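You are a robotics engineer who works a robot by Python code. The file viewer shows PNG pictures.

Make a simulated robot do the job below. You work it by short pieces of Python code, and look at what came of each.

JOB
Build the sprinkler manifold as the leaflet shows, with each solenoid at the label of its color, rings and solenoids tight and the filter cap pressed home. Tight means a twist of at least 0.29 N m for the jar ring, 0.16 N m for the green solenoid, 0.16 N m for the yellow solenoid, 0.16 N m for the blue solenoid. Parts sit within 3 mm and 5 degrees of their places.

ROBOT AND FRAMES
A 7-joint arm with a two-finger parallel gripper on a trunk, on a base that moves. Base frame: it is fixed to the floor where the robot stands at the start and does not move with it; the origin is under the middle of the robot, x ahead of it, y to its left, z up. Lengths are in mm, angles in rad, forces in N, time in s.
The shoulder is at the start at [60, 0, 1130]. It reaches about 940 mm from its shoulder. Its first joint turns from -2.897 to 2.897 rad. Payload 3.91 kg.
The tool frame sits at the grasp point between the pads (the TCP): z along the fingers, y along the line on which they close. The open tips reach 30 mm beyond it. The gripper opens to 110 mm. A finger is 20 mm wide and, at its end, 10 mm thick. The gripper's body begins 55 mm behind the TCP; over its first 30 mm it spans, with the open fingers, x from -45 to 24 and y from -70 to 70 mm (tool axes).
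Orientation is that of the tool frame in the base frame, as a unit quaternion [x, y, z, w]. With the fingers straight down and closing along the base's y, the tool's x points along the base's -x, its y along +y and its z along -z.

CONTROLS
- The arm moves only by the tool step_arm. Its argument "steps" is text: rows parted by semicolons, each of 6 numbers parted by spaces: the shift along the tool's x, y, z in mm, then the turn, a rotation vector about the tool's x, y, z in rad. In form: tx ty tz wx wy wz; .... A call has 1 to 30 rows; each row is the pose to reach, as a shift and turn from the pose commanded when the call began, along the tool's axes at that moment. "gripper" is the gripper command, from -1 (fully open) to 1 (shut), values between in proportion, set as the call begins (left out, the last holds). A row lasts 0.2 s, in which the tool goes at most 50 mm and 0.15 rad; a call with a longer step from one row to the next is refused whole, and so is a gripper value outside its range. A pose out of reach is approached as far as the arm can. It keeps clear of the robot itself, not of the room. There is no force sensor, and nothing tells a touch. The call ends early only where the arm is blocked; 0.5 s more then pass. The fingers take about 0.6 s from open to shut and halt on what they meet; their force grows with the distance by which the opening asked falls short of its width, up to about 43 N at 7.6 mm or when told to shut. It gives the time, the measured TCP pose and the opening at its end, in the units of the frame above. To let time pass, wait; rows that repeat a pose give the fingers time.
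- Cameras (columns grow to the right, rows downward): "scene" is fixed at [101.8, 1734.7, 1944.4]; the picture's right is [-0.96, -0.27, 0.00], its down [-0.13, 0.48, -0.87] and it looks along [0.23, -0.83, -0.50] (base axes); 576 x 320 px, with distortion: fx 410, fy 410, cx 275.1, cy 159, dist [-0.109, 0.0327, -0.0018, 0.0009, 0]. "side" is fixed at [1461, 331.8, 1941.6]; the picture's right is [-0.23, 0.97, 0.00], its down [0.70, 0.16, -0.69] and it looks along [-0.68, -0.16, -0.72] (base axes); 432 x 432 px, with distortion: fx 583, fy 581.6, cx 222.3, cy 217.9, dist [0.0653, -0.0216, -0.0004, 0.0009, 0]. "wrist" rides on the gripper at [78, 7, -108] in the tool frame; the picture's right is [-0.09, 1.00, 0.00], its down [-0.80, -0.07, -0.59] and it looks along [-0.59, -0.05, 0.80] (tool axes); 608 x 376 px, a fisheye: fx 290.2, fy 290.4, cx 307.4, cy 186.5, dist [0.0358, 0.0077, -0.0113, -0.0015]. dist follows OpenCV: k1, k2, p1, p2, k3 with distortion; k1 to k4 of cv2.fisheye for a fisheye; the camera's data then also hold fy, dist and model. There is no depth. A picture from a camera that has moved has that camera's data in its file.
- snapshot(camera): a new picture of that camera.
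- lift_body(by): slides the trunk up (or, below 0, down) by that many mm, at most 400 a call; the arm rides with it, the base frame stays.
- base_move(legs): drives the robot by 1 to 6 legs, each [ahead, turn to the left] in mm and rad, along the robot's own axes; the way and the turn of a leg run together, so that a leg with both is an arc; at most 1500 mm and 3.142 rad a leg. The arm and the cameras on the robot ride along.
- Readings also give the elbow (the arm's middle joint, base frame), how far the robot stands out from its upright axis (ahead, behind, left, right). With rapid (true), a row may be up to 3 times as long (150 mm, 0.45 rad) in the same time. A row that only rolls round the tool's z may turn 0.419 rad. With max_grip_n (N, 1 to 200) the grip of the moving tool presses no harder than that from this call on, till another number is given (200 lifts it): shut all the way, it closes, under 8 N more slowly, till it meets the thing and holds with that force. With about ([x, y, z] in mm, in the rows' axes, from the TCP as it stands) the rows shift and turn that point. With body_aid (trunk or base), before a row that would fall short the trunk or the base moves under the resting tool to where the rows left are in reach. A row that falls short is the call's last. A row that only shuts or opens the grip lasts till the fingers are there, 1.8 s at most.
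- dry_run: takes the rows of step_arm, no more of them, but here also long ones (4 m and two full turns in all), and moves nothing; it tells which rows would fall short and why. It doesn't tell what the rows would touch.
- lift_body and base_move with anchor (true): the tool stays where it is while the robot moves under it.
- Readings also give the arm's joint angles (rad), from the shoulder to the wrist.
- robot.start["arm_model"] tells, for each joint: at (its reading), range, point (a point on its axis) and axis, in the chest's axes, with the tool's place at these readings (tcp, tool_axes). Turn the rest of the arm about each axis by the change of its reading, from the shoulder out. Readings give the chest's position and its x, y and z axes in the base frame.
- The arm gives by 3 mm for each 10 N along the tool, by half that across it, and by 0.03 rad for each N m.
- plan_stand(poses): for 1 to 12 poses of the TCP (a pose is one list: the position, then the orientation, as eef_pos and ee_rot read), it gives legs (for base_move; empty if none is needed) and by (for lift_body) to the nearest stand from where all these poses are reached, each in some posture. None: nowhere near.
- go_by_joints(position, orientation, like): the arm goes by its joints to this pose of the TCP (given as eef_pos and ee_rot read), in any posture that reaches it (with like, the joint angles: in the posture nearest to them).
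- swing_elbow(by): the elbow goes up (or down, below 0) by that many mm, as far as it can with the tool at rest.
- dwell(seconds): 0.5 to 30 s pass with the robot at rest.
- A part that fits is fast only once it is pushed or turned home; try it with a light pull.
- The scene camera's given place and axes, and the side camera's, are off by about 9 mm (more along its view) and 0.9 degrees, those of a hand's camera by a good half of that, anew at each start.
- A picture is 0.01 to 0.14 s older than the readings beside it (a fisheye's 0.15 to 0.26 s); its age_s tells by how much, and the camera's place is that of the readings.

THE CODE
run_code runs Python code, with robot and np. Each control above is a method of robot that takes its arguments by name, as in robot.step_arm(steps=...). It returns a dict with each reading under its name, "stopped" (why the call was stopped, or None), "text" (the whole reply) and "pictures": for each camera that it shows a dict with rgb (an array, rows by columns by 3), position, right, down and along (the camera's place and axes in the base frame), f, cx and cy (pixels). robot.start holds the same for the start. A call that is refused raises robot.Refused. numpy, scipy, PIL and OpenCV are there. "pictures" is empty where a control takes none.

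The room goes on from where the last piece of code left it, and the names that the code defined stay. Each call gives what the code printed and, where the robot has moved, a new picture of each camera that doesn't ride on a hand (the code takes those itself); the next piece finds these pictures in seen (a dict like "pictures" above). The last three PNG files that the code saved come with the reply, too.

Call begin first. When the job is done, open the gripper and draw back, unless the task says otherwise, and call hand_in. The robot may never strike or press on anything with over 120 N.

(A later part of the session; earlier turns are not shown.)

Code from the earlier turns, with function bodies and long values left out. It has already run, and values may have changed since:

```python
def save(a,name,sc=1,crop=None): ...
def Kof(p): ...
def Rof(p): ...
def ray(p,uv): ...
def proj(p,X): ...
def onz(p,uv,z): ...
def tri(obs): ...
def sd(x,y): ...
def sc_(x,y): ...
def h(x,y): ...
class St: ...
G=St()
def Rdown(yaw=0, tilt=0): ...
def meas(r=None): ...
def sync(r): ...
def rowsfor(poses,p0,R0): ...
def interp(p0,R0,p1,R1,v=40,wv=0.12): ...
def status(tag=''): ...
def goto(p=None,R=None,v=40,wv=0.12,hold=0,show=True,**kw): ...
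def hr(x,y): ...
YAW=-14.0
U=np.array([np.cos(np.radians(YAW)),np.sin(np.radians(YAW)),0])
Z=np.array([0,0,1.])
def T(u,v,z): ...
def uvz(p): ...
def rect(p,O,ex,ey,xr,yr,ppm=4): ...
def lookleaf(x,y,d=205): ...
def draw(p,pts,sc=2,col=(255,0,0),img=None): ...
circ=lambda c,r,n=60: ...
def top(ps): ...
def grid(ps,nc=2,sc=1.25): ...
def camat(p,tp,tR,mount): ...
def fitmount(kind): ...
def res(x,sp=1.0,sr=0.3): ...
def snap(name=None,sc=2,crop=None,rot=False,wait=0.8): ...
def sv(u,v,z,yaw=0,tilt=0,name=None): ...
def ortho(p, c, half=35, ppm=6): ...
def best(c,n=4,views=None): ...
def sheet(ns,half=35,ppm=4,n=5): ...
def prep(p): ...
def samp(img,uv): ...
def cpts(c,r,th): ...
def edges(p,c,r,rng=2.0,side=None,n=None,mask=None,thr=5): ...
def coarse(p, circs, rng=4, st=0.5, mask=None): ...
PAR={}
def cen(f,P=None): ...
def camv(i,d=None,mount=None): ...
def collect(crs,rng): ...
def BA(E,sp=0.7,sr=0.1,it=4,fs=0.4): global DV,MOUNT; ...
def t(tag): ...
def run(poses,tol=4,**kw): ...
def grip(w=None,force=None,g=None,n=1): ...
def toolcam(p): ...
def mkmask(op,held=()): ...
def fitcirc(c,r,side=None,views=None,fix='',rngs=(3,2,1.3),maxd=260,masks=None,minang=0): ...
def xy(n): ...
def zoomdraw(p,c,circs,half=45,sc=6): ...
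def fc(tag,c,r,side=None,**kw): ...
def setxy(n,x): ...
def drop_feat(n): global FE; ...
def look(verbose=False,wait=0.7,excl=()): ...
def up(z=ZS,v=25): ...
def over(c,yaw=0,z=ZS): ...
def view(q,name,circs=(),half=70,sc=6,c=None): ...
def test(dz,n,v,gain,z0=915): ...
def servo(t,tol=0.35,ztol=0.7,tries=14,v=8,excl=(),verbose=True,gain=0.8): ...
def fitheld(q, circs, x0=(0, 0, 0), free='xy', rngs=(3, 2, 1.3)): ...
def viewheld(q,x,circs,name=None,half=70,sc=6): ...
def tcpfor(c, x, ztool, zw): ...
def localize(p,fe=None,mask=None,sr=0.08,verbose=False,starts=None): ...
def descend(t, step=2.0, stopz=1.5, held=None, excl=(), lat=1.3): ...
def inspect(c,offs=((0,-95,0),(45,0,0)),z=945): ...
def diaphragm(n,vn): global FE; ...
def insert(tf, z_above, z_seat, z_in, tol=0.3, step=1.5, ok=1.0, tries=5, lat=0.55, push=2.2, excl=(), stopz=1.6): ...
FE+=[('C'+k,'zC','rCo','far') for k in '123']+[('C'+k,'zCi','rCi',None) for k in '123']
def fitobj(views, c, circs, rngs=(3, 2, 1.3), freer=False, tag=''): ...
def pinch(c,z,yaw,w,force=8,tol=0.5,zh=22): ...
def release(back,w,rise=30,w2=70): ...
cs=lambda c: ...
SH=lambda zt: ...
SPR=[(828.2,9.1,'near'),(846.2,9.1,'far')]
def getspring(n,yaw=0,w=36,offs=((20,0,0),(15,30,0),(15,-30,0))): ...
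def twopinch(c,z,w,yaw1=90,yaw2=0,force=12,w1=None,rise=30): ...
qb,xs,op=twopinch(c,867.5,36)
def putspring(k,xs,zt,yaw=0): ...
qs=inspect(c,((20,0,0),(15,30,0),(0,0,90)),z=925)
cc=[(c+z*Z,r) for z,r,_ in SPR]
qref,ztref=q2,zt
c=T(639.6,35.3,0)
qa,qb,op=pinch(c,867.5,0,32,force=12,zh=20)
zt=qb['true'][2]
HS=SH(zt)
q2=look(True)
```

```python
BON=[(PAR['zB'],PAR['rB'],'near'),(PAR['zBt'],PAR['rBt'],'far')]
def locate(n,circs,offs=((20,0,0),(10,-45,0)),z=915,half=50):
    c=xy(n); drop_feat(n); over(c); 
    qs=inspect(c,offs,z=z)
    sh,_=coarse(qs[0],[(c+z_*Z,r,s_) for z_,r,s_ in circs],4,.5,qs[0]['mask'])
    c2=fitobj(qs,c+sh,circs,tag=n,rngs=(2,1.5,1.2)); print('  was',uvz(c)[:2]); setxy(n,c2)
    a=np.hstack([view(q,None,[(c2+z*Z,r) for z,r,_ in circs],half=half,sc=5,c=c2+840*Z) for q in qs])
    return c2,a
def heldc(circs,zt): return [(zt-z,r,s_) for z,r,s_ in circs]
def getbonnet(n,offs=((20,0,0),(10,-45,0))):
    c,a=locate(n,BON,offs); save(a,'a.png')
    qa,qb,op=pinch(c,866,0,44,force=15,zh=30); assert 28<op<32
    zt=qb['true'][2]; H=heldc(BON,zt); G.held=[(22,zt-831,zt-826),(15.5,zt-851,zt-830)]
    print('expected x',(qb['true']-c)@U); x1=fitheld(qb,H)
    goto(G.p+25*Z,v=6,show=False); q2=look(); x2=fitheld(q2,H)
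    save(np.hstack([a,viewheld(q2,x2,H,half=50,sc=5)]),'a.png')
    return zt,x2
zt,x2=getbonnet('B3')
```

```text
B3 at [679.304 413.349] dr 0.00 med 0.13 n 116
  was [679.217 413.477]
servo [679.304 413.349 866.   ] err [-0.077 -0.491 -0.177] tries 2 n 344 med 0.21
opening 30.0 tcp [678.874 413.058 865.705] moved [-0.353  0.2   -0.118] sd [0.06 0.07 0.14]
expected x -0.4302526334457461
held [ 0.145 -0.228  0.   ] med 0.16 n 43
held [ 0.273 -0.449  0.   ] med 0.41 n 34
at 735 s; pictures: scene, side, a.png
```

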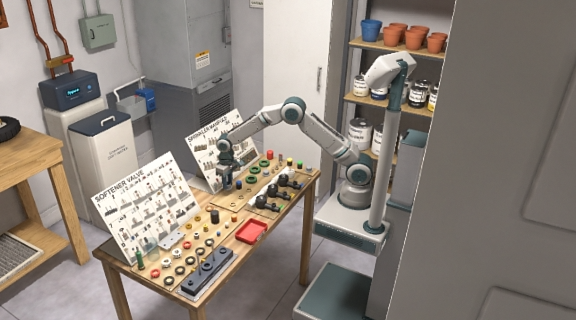

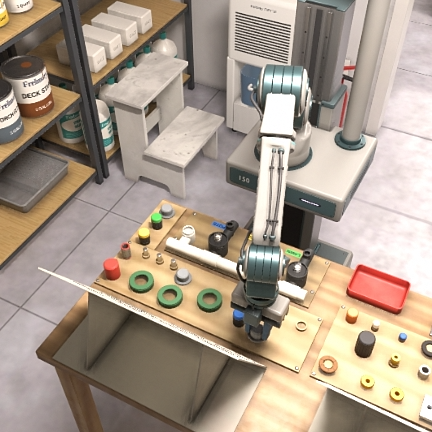

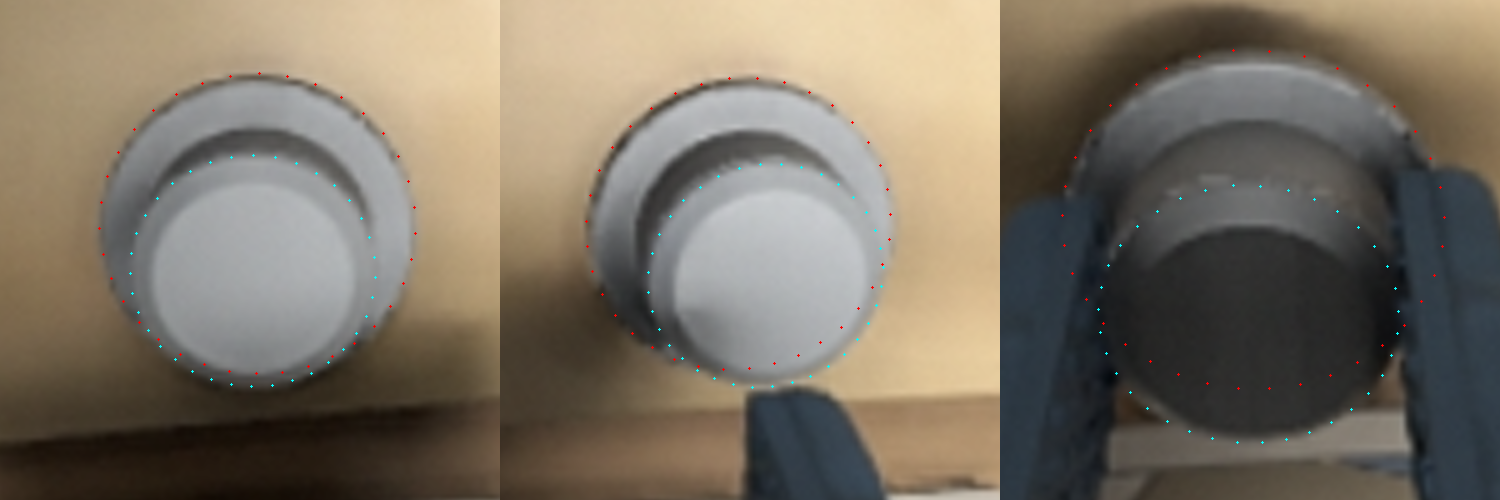

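```python
def putbonnet(vn,x,zt):
    global FE
    zb=zt-826.9; c=xy(vn); over(c); goto(np.r_[c[:2],915+zb],v=20,show=False); q0=look()
    a0=view(q0,None,[(c+885*Z,9.1)],half=60,sc=5,c=c+895*Z)
    FE=[f for f in FE if not(f[0]==vn and f[2]=='rVi')]
    tf=lambda z:tcpfor(c,x,zb,z)
    servo(tf(888.5),tol=0.5,v=5)
    q=descend(tf(872.5),step=4.0,stopz=2.5,lat=1.5)
    assert q['true'][2]-zb<874.5
    q,z,ok=insert(tf,871.8,867.3,870.0,ok=1.0,step=1.5,lat=0.5,tries=4); print(z,ok)
    a=view(q,None,[(c+870*Z,22.67)],half=60,sc=5); save(np.hstack([a0,a]),'a.png')
    return ok,c
ok,c=putbonnet('VG',np.array([-0.15,-0.2,0]),zt)
```

```text
servo [484.62  423.875 927.305] err [ 0.204 -0.205  0.288] tries 2 n 250 med 0.25
  z 924.03 exy [ 0.086 -0.037] lag 0.44 rot [ 0.029  0.013 -0.046] med 0.22
  z 919.79 exy [0.255 0.055] lag 0.19 rot [ 0.032  0.013 -0.072] med 0.27
  z 915.68 exy [-0.696 -0.253] lag 0.09 rot [ 0.012 -0.008 -0.07 ] med 0.23
  z 911.58 exy [-0.638 -0.181] lag -0.02 rot [ 0.035  0.004 -0.076] med 0.28
  z 911.56 exy [-0.557 -0.162] lag 0.26 rot [ 0.029  0.007 -0.087] med 0.30
servo [484.62  423.875 910.605] err [ 0.077 -0.241 -0.048] tries 6 n 245 med 0.28
  z 871.33 exy [ 0.14 -0.11] lag 1.07 med 0.31
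  z 870.87 exy [ 0.36 -0.14] lag 2.12 med 0.27
  z 869.55 exy [ 0.87 -0.11] lag 2.30 med 0.25
  z 869.17 exy [ 1.   -0.17] lag 3.42 med 0.28
  retry
servo [484.62  423.875 910.605] err [-0.003 -0.035  0.113] tries 11 n 248 med 0.30
  z 870.59 exy [-0.29  0.07] lag 0.18 med 0.25
  z 870.09 exy [-0.2  0.1] lag 1.18 med 0.27
  z 869.22 exy [-0.12  0.04] lag 1.80 med 0.25
note: off by [1.619 0.508 4.019] deg 0.3
  z 869.26 exy [0.17 0.12] lag 3.35 med 0.28
  retry
servo [484.62  423.875 910.605] err [-0.005 -0.041 -0.453] tries 3 n 249 med 0.26
  z 870.40 exy [ 0.54 -0.65] lag 0.55 med 0.26
  retry
servo [484.62  423.875 910.605] err [ 0.111 -0.178  0.185] tries 7 n 242 med 0.28
  z 870.20 exy [ 0.23 -0.04] lag -0.29 med 0.29
  z 870.04 exy [ 0.08 -0.01] lag 1.06 med 0.27
  z 869.28 exy [0.02 0.04] lag 1.79 med 0.27
  z 869.00 exy [ 0.04 -0.06] lag 3.01 med 0.29
  retry
868.9985981755957 False
at 800 s; pictures: scene, side, a.png
```

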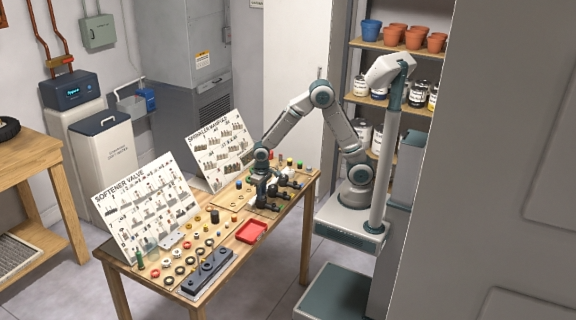

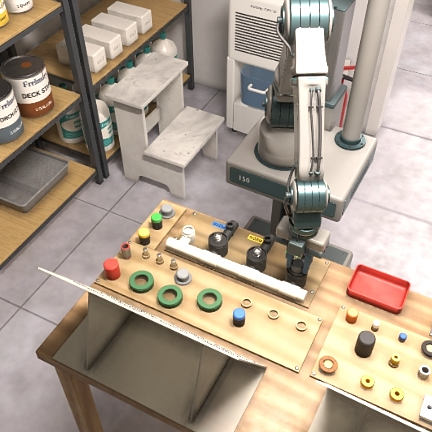

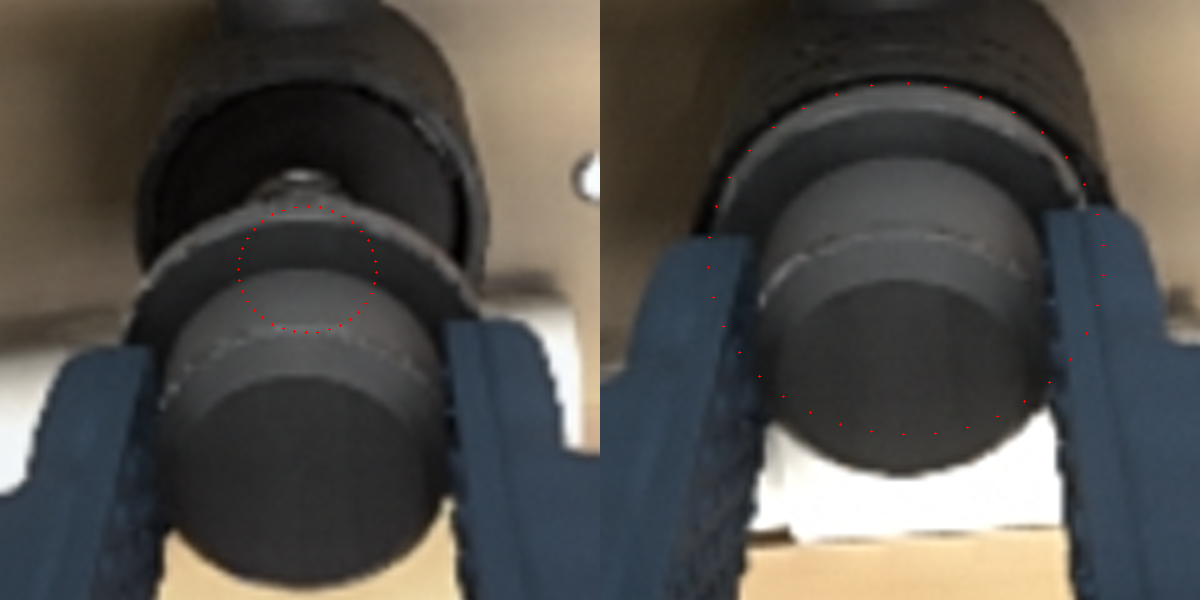

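```python
print(fitheld(G.q,heldc(BON,zt)))
release(2.5,42)
qs=inspect(c,((0,-95,0),(45,0,0),(0,95,0),(0,0,90),(0,0,-90)))
ms=[q['mask'] for q in qs]
xt=fc('top',c+890*Z,15.35,'far',views=qs,masks=ms,fix='r',rngs=(2.5,2,1.3)); print(uvz(c))
cc=[(c+870*Z,25),(xt[:3],15.35),(c+871*Z,21.76)]
ims=[view(q,None,cc,half=50,sc=6,c=c+875*Z) for q in qs]
save(np.vstack([np.hstack(ims[:3]),np.hstack(ims[2:])]),'a.png')
```

```text
held [ 1.193 -0.215  0.   ] med 0.24 n 42
[ 1.193 -0.215  0.   ]
note: off by [1.442 0.139 0.5  ] deg 2.8
top [484.59  423.2   891.005] r 15.35 med 0.36 n 126
[484.77  423.675   0.   ]
at 820 s; pictures: scene, side, a.png
```

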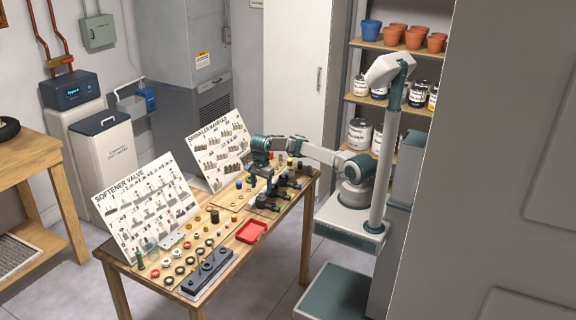

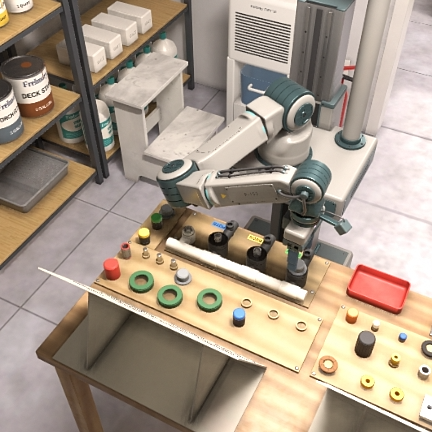

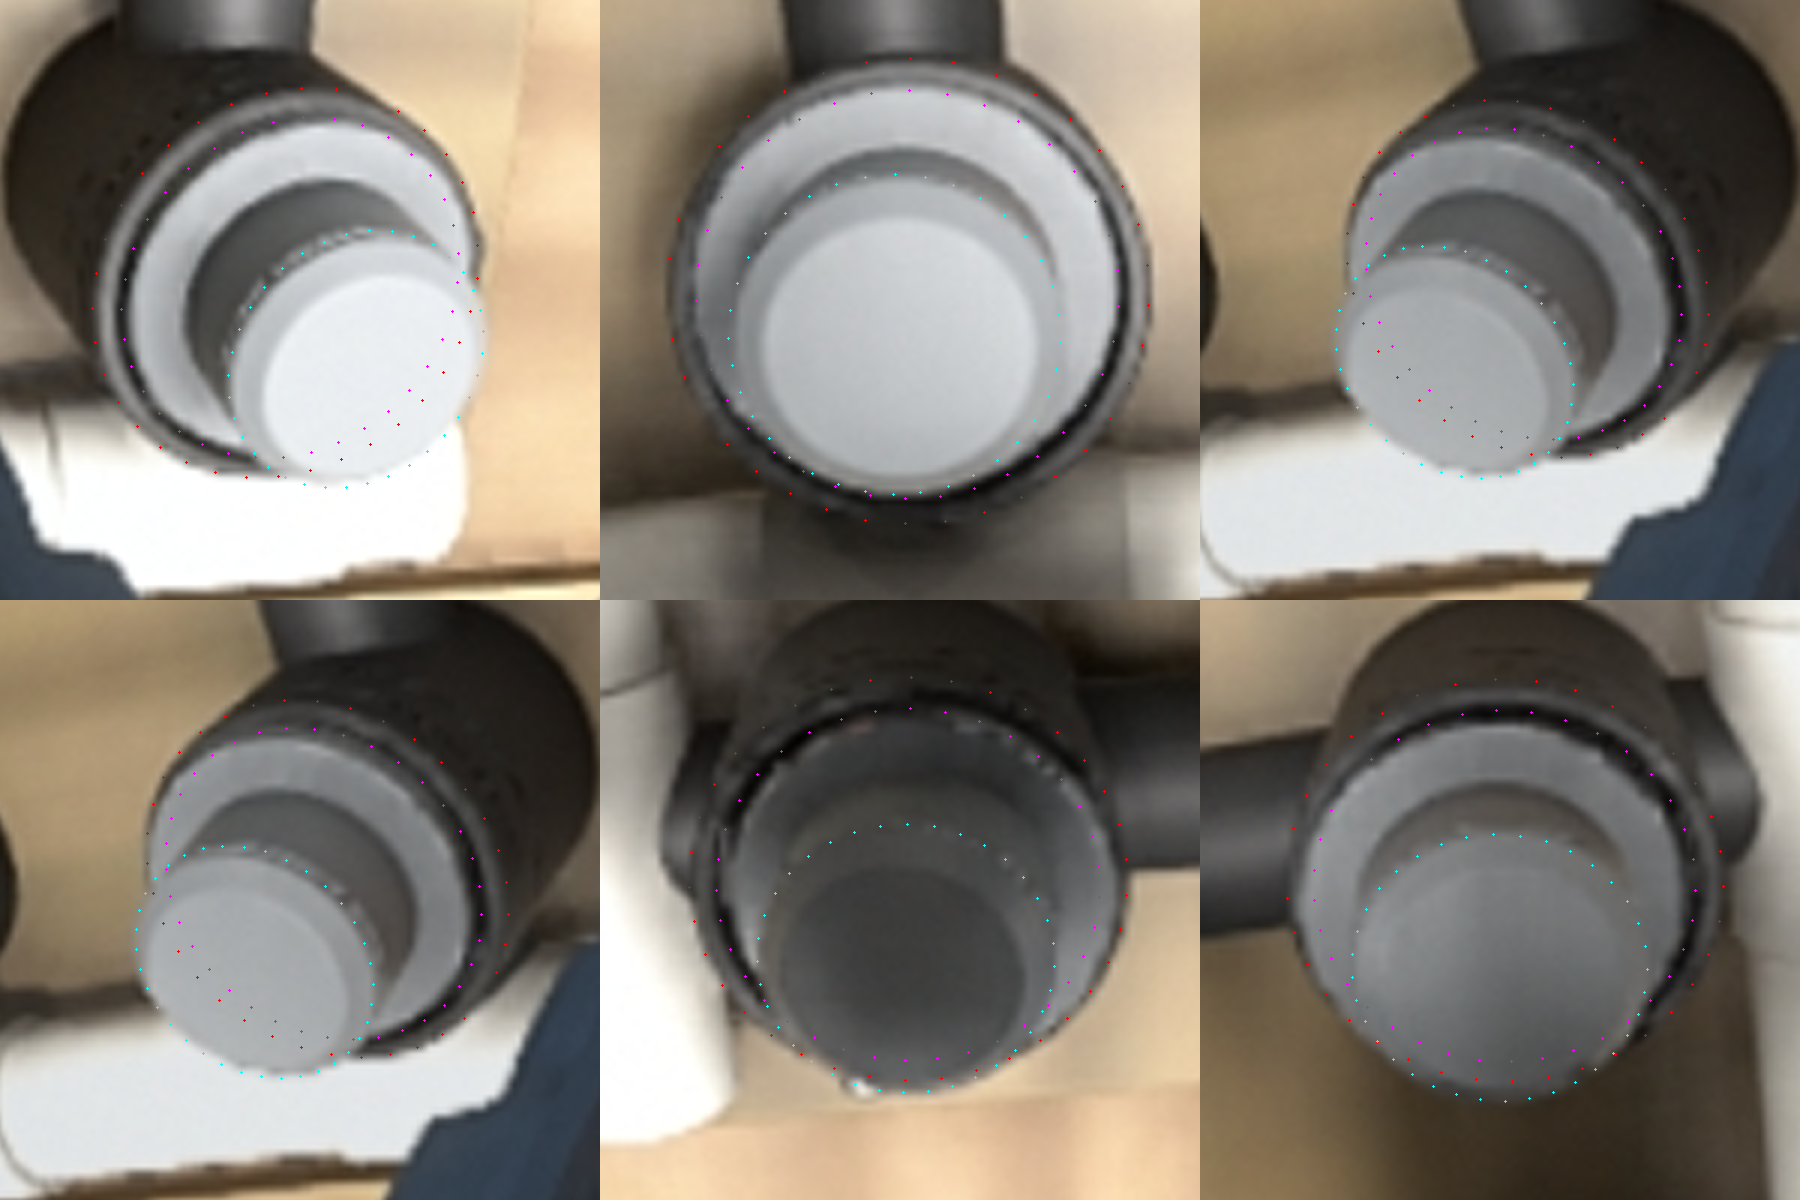

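```python
print(G.last['text'])
for q in qs: print(q['q'])
```

```text
time: 819.6
eef_pos: [572.9, 294.0, 945.7]
ee_rot: [0.803, 0.596, 0.001, 0.0]
opening: 69.6
joint angles: [0.4, 1.719, 1.99, 2.07, -1.501, 2.007, -3.012]
elbow: [484.1, -12.8, 1001.8]
trunk travel left (down, up): [-485.0, 125.0]
robot x, y, heading: [105.2, 201.8, -0.25]
stands out: [503.0, 250.0, 306.0, 258.0]
chest position: [103.6, 204.2, 1039.4]
chest axes: [[0.9691, -0.2466, -0.0001], [0.2466, 0.9691, -0.0001], [0.0001, 0.0001, 1.0]]
[-0.25   0.265  0.035  2.187 -0.016  0.688  0.29 ]
[-0.4    0.417  0.065  1.944 -0.04   0.78   0.482]
[-0.6    0.442  0.096  1.894 -0.059  0.808  0.723]
[-0.127  0.367  0.433  2.07  -0.22   0.749 -0.876]
[ 0.4    1.719  1.99   2.07  -1.501  2.007 -3.012]
at 820 s; pictures: none, as the robot has not moved
```

```python
sync(G.last)
goto(G.p+100*Z,v=25); print(G.last['elbow'])
def home(P0=None):
    P0=T(520,330,1050) if P0 is None else P0; R0=Rdown(YAW)
    r=robot.go_by_joints(position=list(P0),orientation=list(R0.as_quat()),like=[-0.2,0.3,0.0,1.9,0,0.9,0.2])
    G.last=r; G.p=P0.copy(); G.R=R0; G.d=np.zeros(3); status(r['stopped'])
home()
def yawof(R):
    x=R.apply([-1,0,0]); y=np.degrees(np.arctan2(x[1],x[0]))-YAW
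    return (y+180)%360-180
_goto=goto
def goto(p=None,R=None,**kw):
    if R is not None:
        y0,y1=yawof(G.R),yawof(R)
        if abs(y1-y0)>150:   # go by way of the middle, never round the back
            pm=None if p is None else (G.p+np.array(p))/2
            k2=dict(kw); k2['show']=False; _goto(pm,Rdown(YAW+(y0+y1)/2),**k2)
    return _goto(p,R,**kw)
goto(T(500,380,950),show=False); q=look(True); save(q['rgb'][:250],'a.png',2)
```

```text
t 820.8 pos [ 571.5  292.9 1044.1] err [-1.4 -1.1 -1.6] rerr(deg) [0. 0. 0.] open 69.6 q [0.386, 1.515, 2.087, 1.969, -1.299, 2.018, -3.007]
[485.8, -10.5, 1088.6]
None t 825.5 pos [ 584.4  193.8 1050.1] err [ 0.012 -0.598  0.1  ] rerr(deg) [-0.213  0.142 -0.009] open 69.6 q [-0.122, 0.192, 0.157, 1.957, -0.038, 0.997, 0.293]
loc [0.629 0.617 0.152] [-0.087  0.072  0.151] n 295 med 0.21 | read [ 0.859  0.779 -0.1  ] sd [0.15 0.14 0.16]
at 827 s; pictures: scene, side, a.png
```

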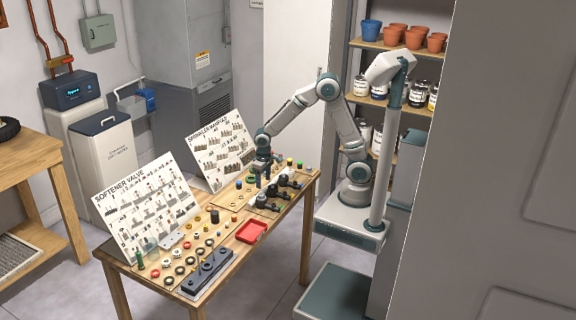

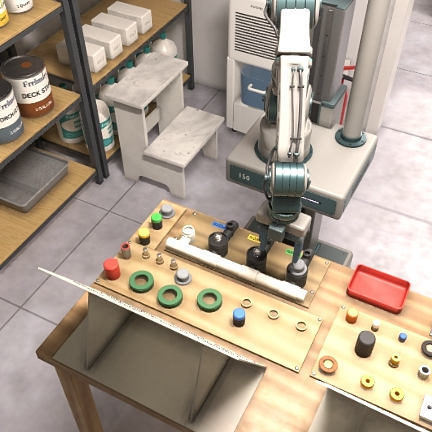

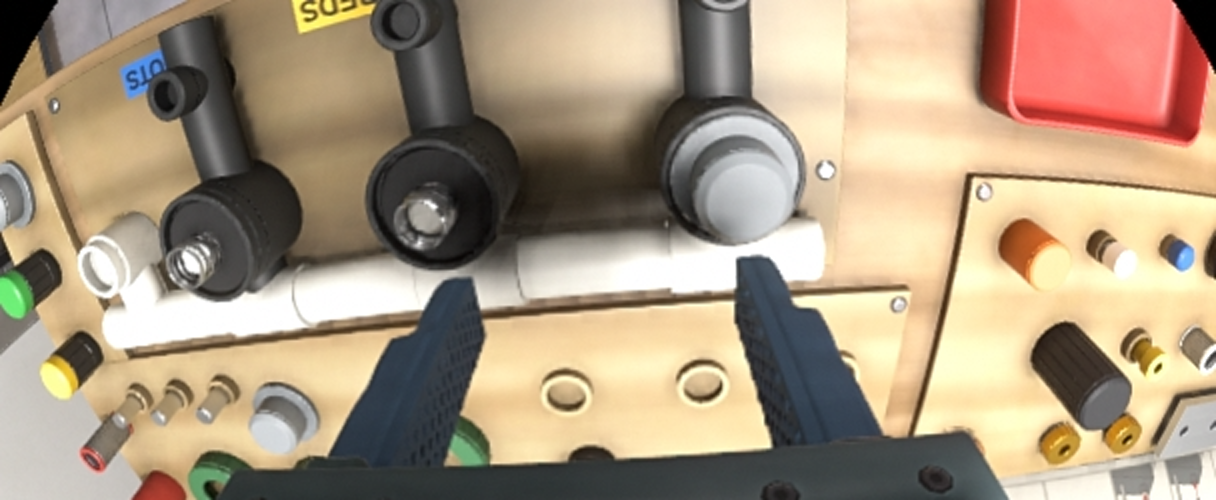

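```python
c=xy('VG'); G.held=[]
qa,qb,op=pinch(c,907.5,90,44,force=8,tol=0.3,zh=25)
ims=[view(q,None,[(c+870*Z,25),(c+870.5*Z,21.7),(c+889*Z,15.35)],half=60,sc=5) for q in(qa,qb)]
grip(42,n=2); q=look(); ims.append(view(q,None,[(c+870*Z,25),(c+870.5*Z,21.7),(c+889*Z,15.35)],half=60,sc=5))
save(np.hstack(ims),'a.png')
```

```text
servo [484.77  423.675 907.5  ] err [-0.071  0.115  0.411] tries 2 n 278 med 0.22
opening 29.8 tcp [484.995 423.712 908.077] moved [ 0.296 -0.078  0.167] sd [0.12 0.13 0.15]
at 842 s; pictures: scene, side, a.png
```

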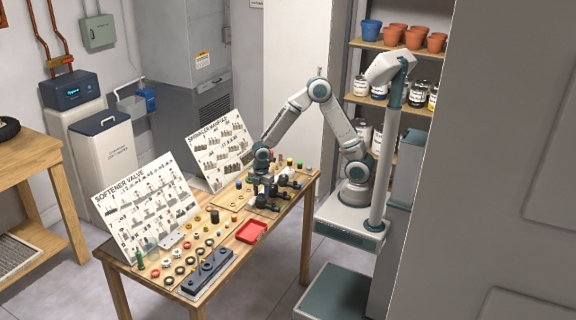

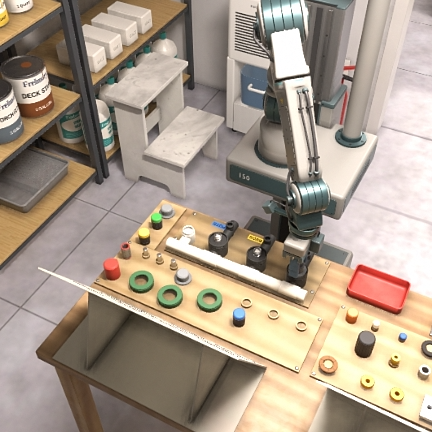

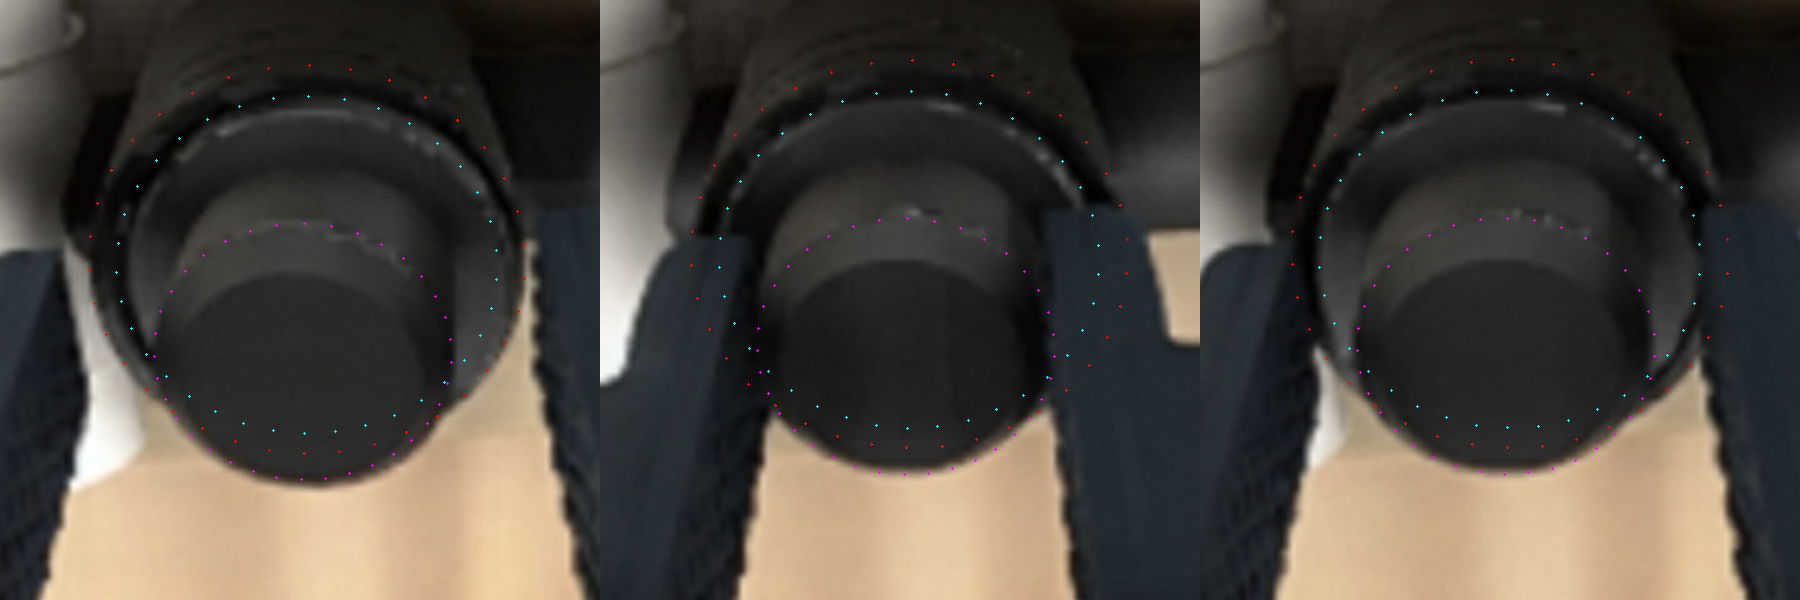

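```python
goto(G.p+30*Z,v=8,show=False); grip(70)
def checkbonnet(vn,name='a.png',pre=[]):
    global FE
    c=xy(vn); qs=inspect(c,((0,0,90),(0,-95,0),(45,0,0),(0,95,0)))
    ms=[q['mask'] for q in qs]
    xt=fc('top',c+889*Z,15.35,'far',views=qs,masks=ms,fix='r',rngs=(2.5,2,1.3)); xf=fc('flange',c+871*Z,21.3,None,views=qs,masks=ms,rngs=(2,1.3)); print(uvz(c))
    cc=[(c+870*Z,25),(xt[:3],15.35),(xf[:3],xf[3])]
    save(np.hstack([view(q,None,cc,half=45,sc=5,c=c+875*Z) for q in qs]),name)
    setxy('bon'+vn[1],xt); return xt
xt=checkbonnet('VG')
```

```text
top [485.227 423.391 889.445] r 15.35 med 0.32 n 92
flange [485.076 423.619 872.306] r 21.50 med 0.22 n 242
[484.77  423.675   0.   ]
at 852 s; pictures: scene, side, a.png
```

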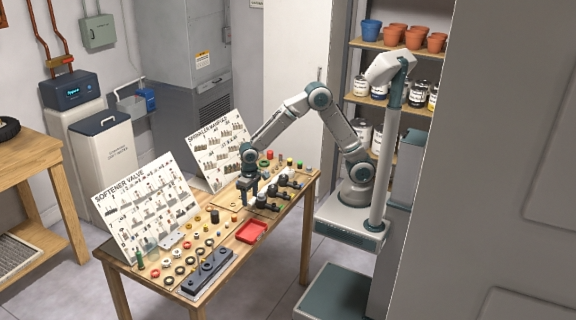

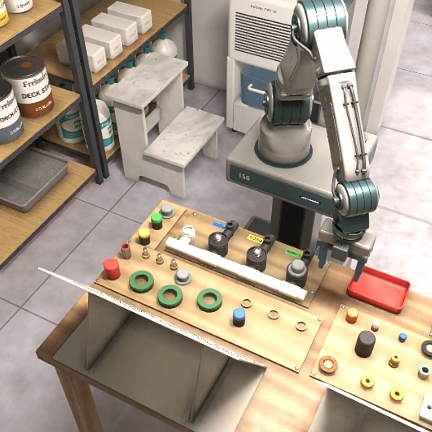

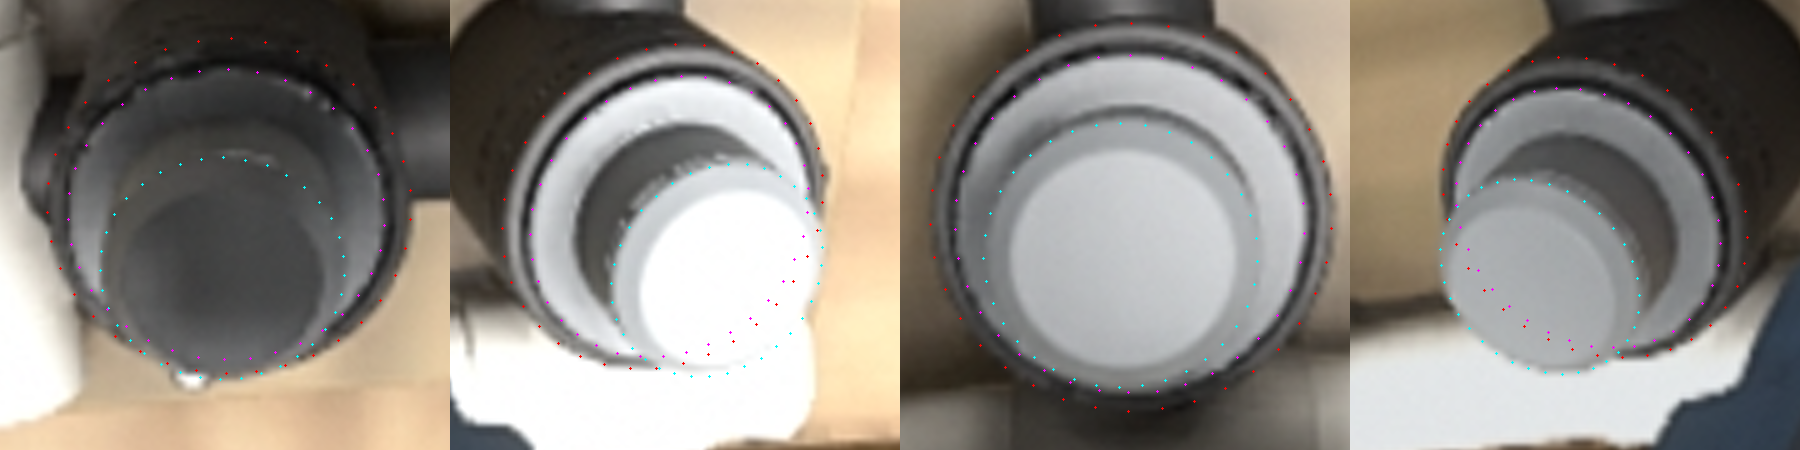

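```python
PAR.update(zBs=889.4,zBf=872.3,rBf=21.5); FE+=[('bonG','zBs','rBt','far')]
xf=fc('B2 flange top',xy('B2')+831.8*Z,21.5,None,rngs=(1.5,1.2,1.0))
BON=[(xf[2],xf[3],None),(PAR['zBt'],PAR['rBt'],'far')]
def getbonnet(n,offs=((20,0,0),(10,-45,0))):
    c,a=locate(n,BON,offs); save(a,'a.png')
    qa,qb,op=pinch(c,866,0,44,force=15,zh=30,tol=0.4); assert 28<op<32
    zt=qb['true'][2]; H=heldc(BON,zt); G.held=[(22,zt-831,zt-826),(15.5,zt-851,zt-830)]
    print('expected x',(qb['true']-c)@U,'before grip',(qa['true']-c)@U); fitheld(qa,heldc(BON,qa['true'][2]),rngs=(1.5,1.2)); x1=fitheld(qb,H,rngs=(2,1.5,1.2))
    goto(G.p+25*Z,v=6,show=False); q2=look(); x2=fitheld(q2,H,x1,rngs=(1.5,1.2)); fitheld(q2,H[:1],x2,rngs=(1.5,1.2)); fitheld(q2,H[1:],x2,free='x',rngs=(1.5,1.2))
    save(np.hstack([a,viewheld(q2,x2,H,half=50,sc=5)]),'a.png')
    return zt,x2
zt,x2=getbonnet('B2')
```

```text
B2 flange top [606.474 181.11  832.186] r 21.35 med 0.24 n 547
B2 at [606.824 181.185] dr 0.00 med 0.25 n 172
  was [606.613 181.123]
servo [606.824 181.185 866.   ] err [-0.374  0.118 -0.235] tries 4 n 325 med 0.29
opening 30.5 tcp [606.808 181.554 865.453] moved [ 0.358  0.251 -0.311] sd [0.07 0.08 0.05]
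expected x -0.01589022033425485 before grip -0.37416256136234183
held [ 0.131 -0.153  0.   ] med 0.30 n 70
held [ 0.39  -0.218  0.   ] med 0.28 n 34
held [ 0.633 -1.359  0.   ] med 0.36 n 40
held [ 0.547 -1.111  0.   ] med 0.35 n 24
held [ 0.71  -1.359  0.   ] med 0.25 n 14
at 874 s; pictures: scene, side, a.png
```

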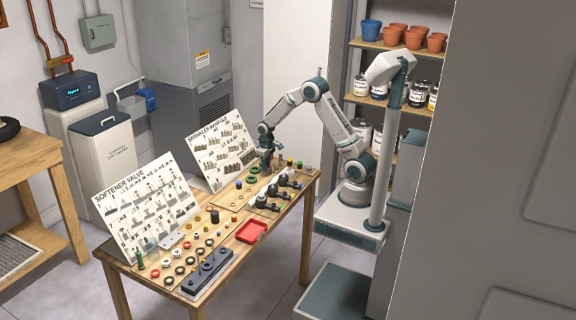

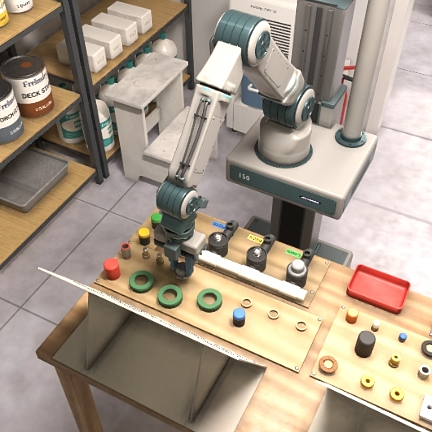

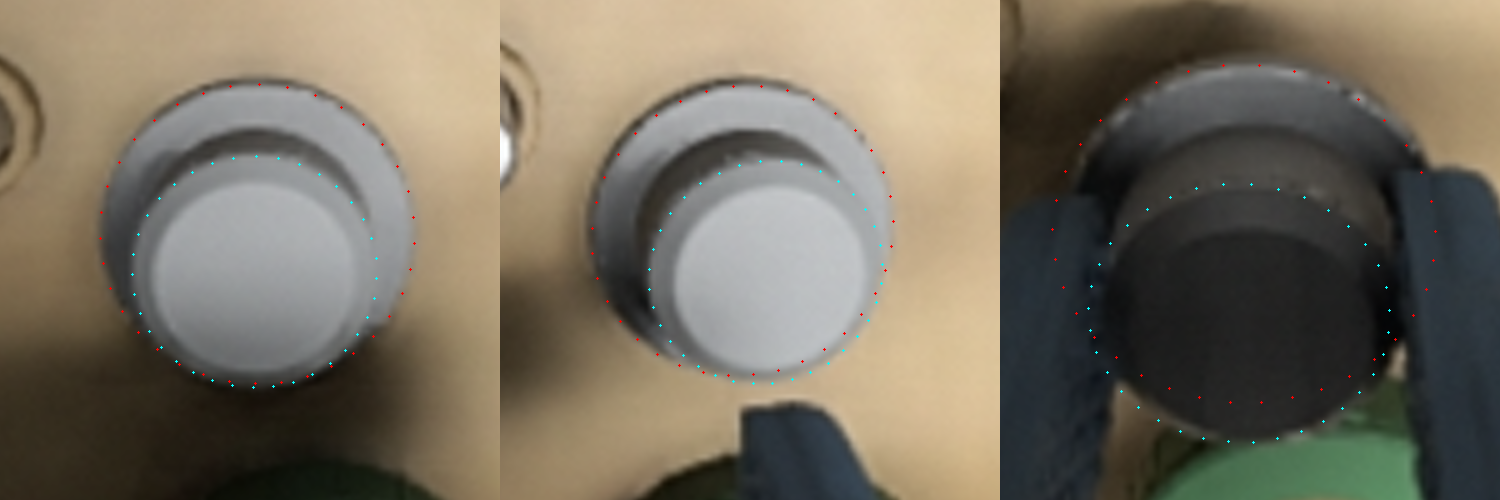

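```python
def putbonnet(vn,x,zt):
    global FE
    zb=zt-826.9; c=xy(vn); over(c); goto(np.r_[c[:2],915+zb],v=20,show=False); q0=look()
    a0=view(q0,None,[(c+885*Z,9.1),(c+870*Z,22.67)],half=60,sc=5,c=c+895*Z)
    FE=[f for f in FE if not(f[0]==vn and f[2]=='rVi')]
    tf=lambda z:tcpfor(c,x,zb,z)
    servo(tf(888.5),tol=0.5,v=5)
    q=descend(tf(873),step=4.0,stopz=2.5,lat=1.5)
    assert q['true'][2]-zb<875
    q,z,ok=insert(tf,871.8,867.3,870.0,ok=1.0,step=1.5,lat=0.55,tries=2,stopz=0.8); print(z,ok)
    a=view(q,None,[(c+870*Z,22.67)],half=60,sc=5); save(np.hstack([a0,a]),'a.png')
    fitheld(q,heldc(BON,zt),x,free='x')
    return ok,c
ok,c=putbonnet('VY',np.array([0.4,-0.2,0]),zt)
```

```text
servo [486.451 318.982 927.053] err [-0.03  -0.185 -0.545] tries 2 n 264 med 0.31
  z 922.27 exy [0.063 0.035] lag -0.24 rot [-0.034  0.043 -0.039] med 0.33
  z 918.60 exy [0.105 0.214] lag 0.09 rot [-0.043  0.029 -0.051] med 0.31
  z 915.52 exy [ 0.667 -0.601] lag 1.02 rot [-0.039  0.034 -0.057] med 0.32
  z 912.36 exy [ 0.596 -0.586] lag 0.81 rot [-0.01   0.024 -0.042] med 0.32
servo [486.451 318.982 910.353] err [-0.199  0.043 -0.207] tries 12 n 268 med 0.28
  z 869.87 exy [-0.13  0.15] lag -0.22 med 0.30
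  z 868.71 exy [-0.07 -0.02] lag 0.12 med 0.26
  z 867.80 exy [-0.82 -0.18] lag 0.70 med 0.28
  z 867.78 exy [-0.81 -0.1 ] lag 2.19 med 0.29
867.7788366738664 True
held [ 0.675 -0.2    0.   ] med 0.19 n 40
at 905 s; pictures: scene, side, a.png
```

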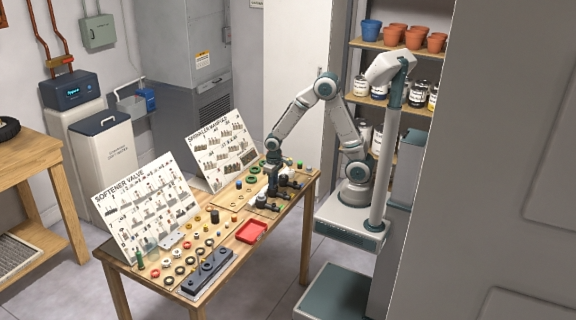

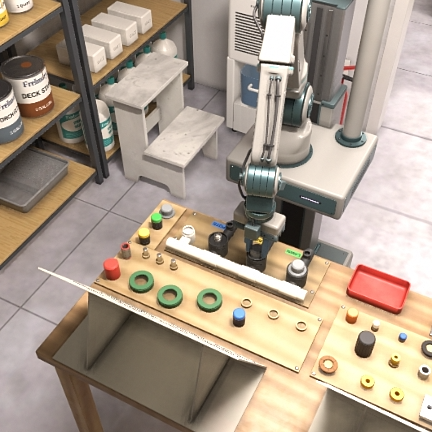

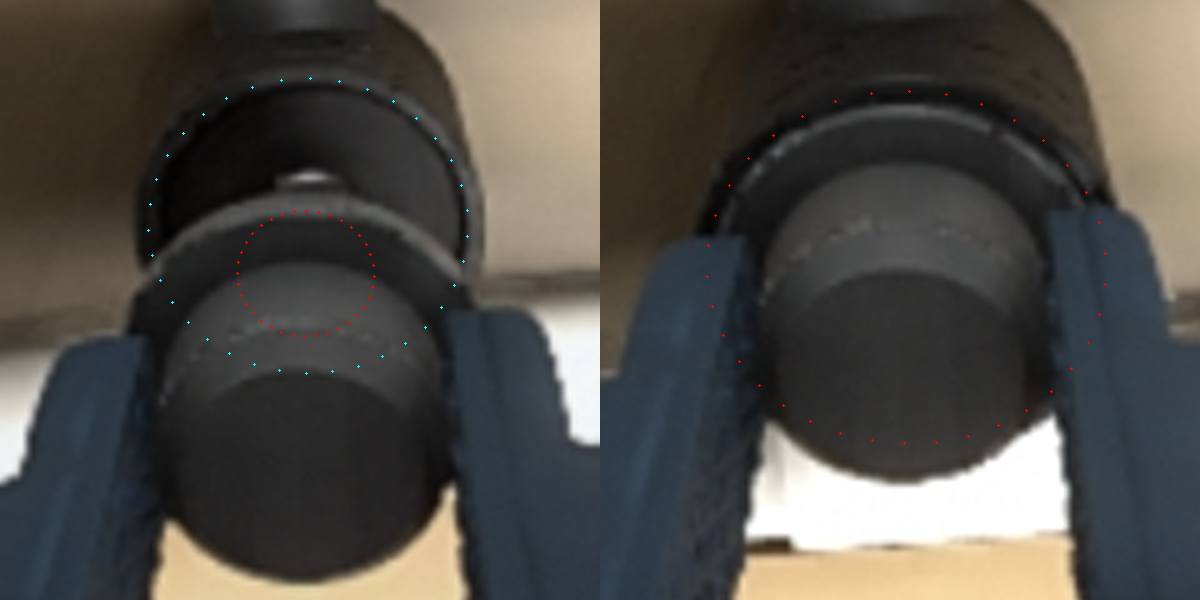

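```python
release(1.8,42); xt=checkbonnet('VY','b.png'); FE+=[('bonY','zBs','rBt','far')]
zt,x2=getbonnet('B1',((20,0,0),(10,45,0)))
```

```text
top [485.962 318.247 889.454] r 15.35 med 0.26 n 85
flange [486.031 318.364 872.612] r 21.45 med 0.17 n 240
[486.051 318.782   0.   ]
B1 at [436.335  31.398] dr 0.00 med 0.24 n 147
  was [436.3  31.3]
servo [436.335  31.398 866.   ] err [ 0.201  0.273 -0.304] tries 2 n 120 med 0.34
opening 30.4 tcp [436.7    31.754 865.573] moved [ 0.164  0.083 -0.122] sd [0.22 0.19 0.25]
expected x 0.36487748110948093 before grip 0.20085061655126443
held [ 0.667 -0.186  0.   ] med 0.17 n 65
held [ 0.728 -0.106  0.   ] med 0.16 n 40
  ! vision vs reading [ 1.934  3.742 -0.77 ] med 0.30 n 112
held [0.164 0.438 0.   ] med 0.32 n 39
held [0.165 0.473 0.   ] med 0.36 n 22
held [0.181 0.438 0.   ] med 0.23 n 15
at 938 s; pictures: scene, side, b.png, a.png
```

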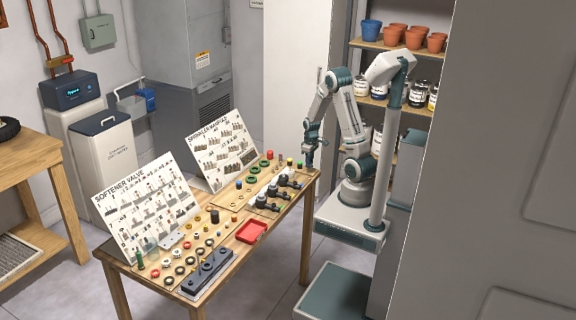

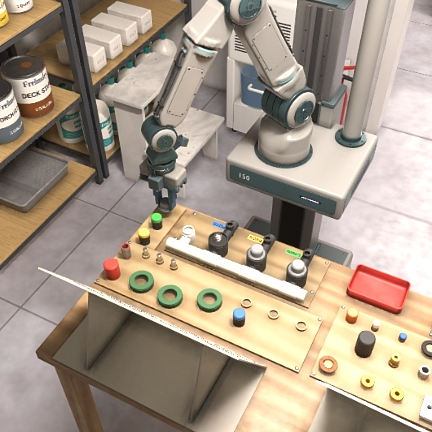

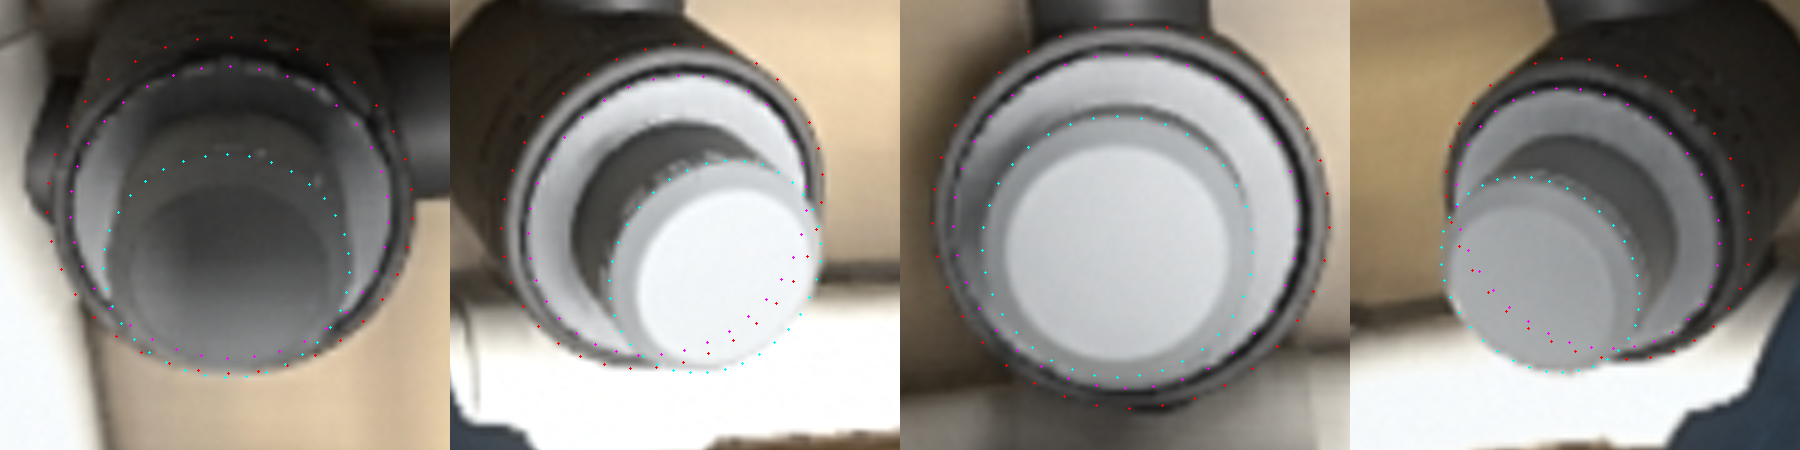

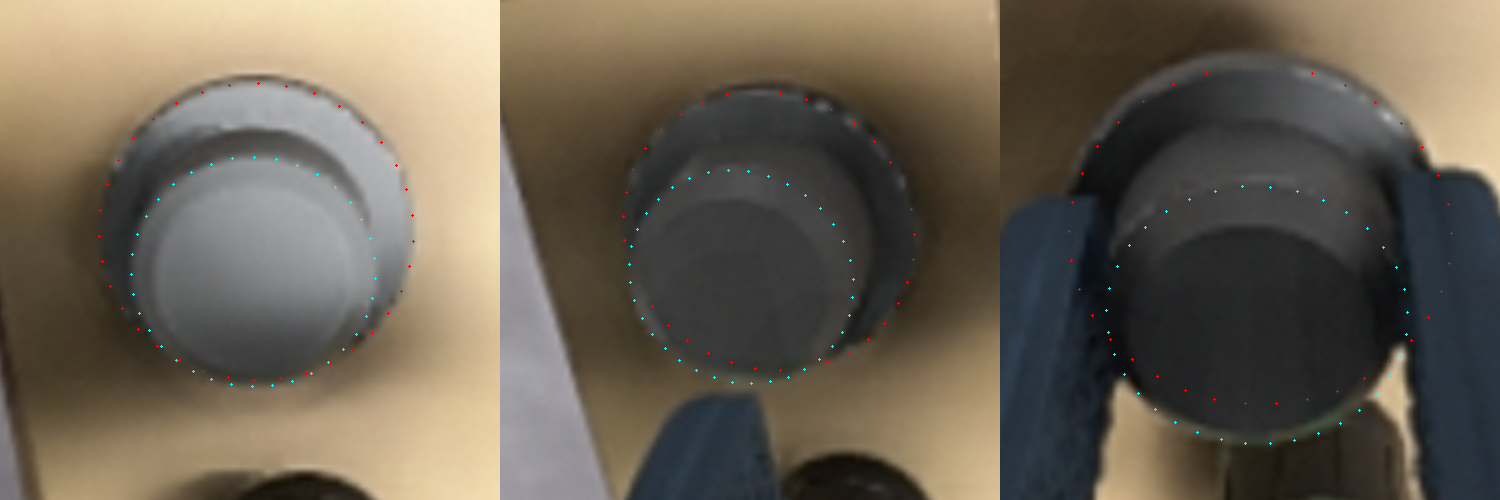

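```python
ok,c=putbonnet('VB',np.array([0.7,-0.2,0]),zt)
if ok:
    release(1.5,42); xt=checkbonnet('VB','b.png'); FE+=[('bonB','zBs','rBt','far')]
```

```text
servo [488.102 213.95  927.173] err [-0.029 -0.469  0.191] tries 10 n 335 med 0.25
  z 923.73 exy [-1.429  0.227] lag 0.37 rot [ 0.013 -0.003 -0.07 ] med 0.28
  z 919.64 exy [-0.626  0.699] lag 0.27 rot [ 0.046 -0.002 -0.057] med 0.24
  z 915.60 exy [-0.568  0.62 ] lag 0.24 rot [ 0.077 -0.039 -0.05 ] med 0.23
  z 911.32 exy [-0.49   0.704] lag -0.35 rot [ 0.068 -0.033 -0.037] med 0.25
servo [488.102 213.95  910.473] err [ 0.656  0.608 -0.649] tries 14 n 285 med 0.24
  z 869.43 exy [0.69 0.66] lag -0.22 med 0.21
  z 868.36 exy [0.7  0.66] lag 0.21 med 0.26
  z 867.72 exy [0.83 0.66] lag 1.07 med 0.26
867.7164453716706 True
held [ 0.933 -0.2    0.   ] med 0.21 n 42
top [487.651 213.999 889.467] r 15.35 med 0.22 n 91
flange [487.663 213.934 872.488] r 21.39 med 0.20 n 244
[487.402 213.75    0.   ]
at 994 s; pictures: scene, side, a.png, b.png
```

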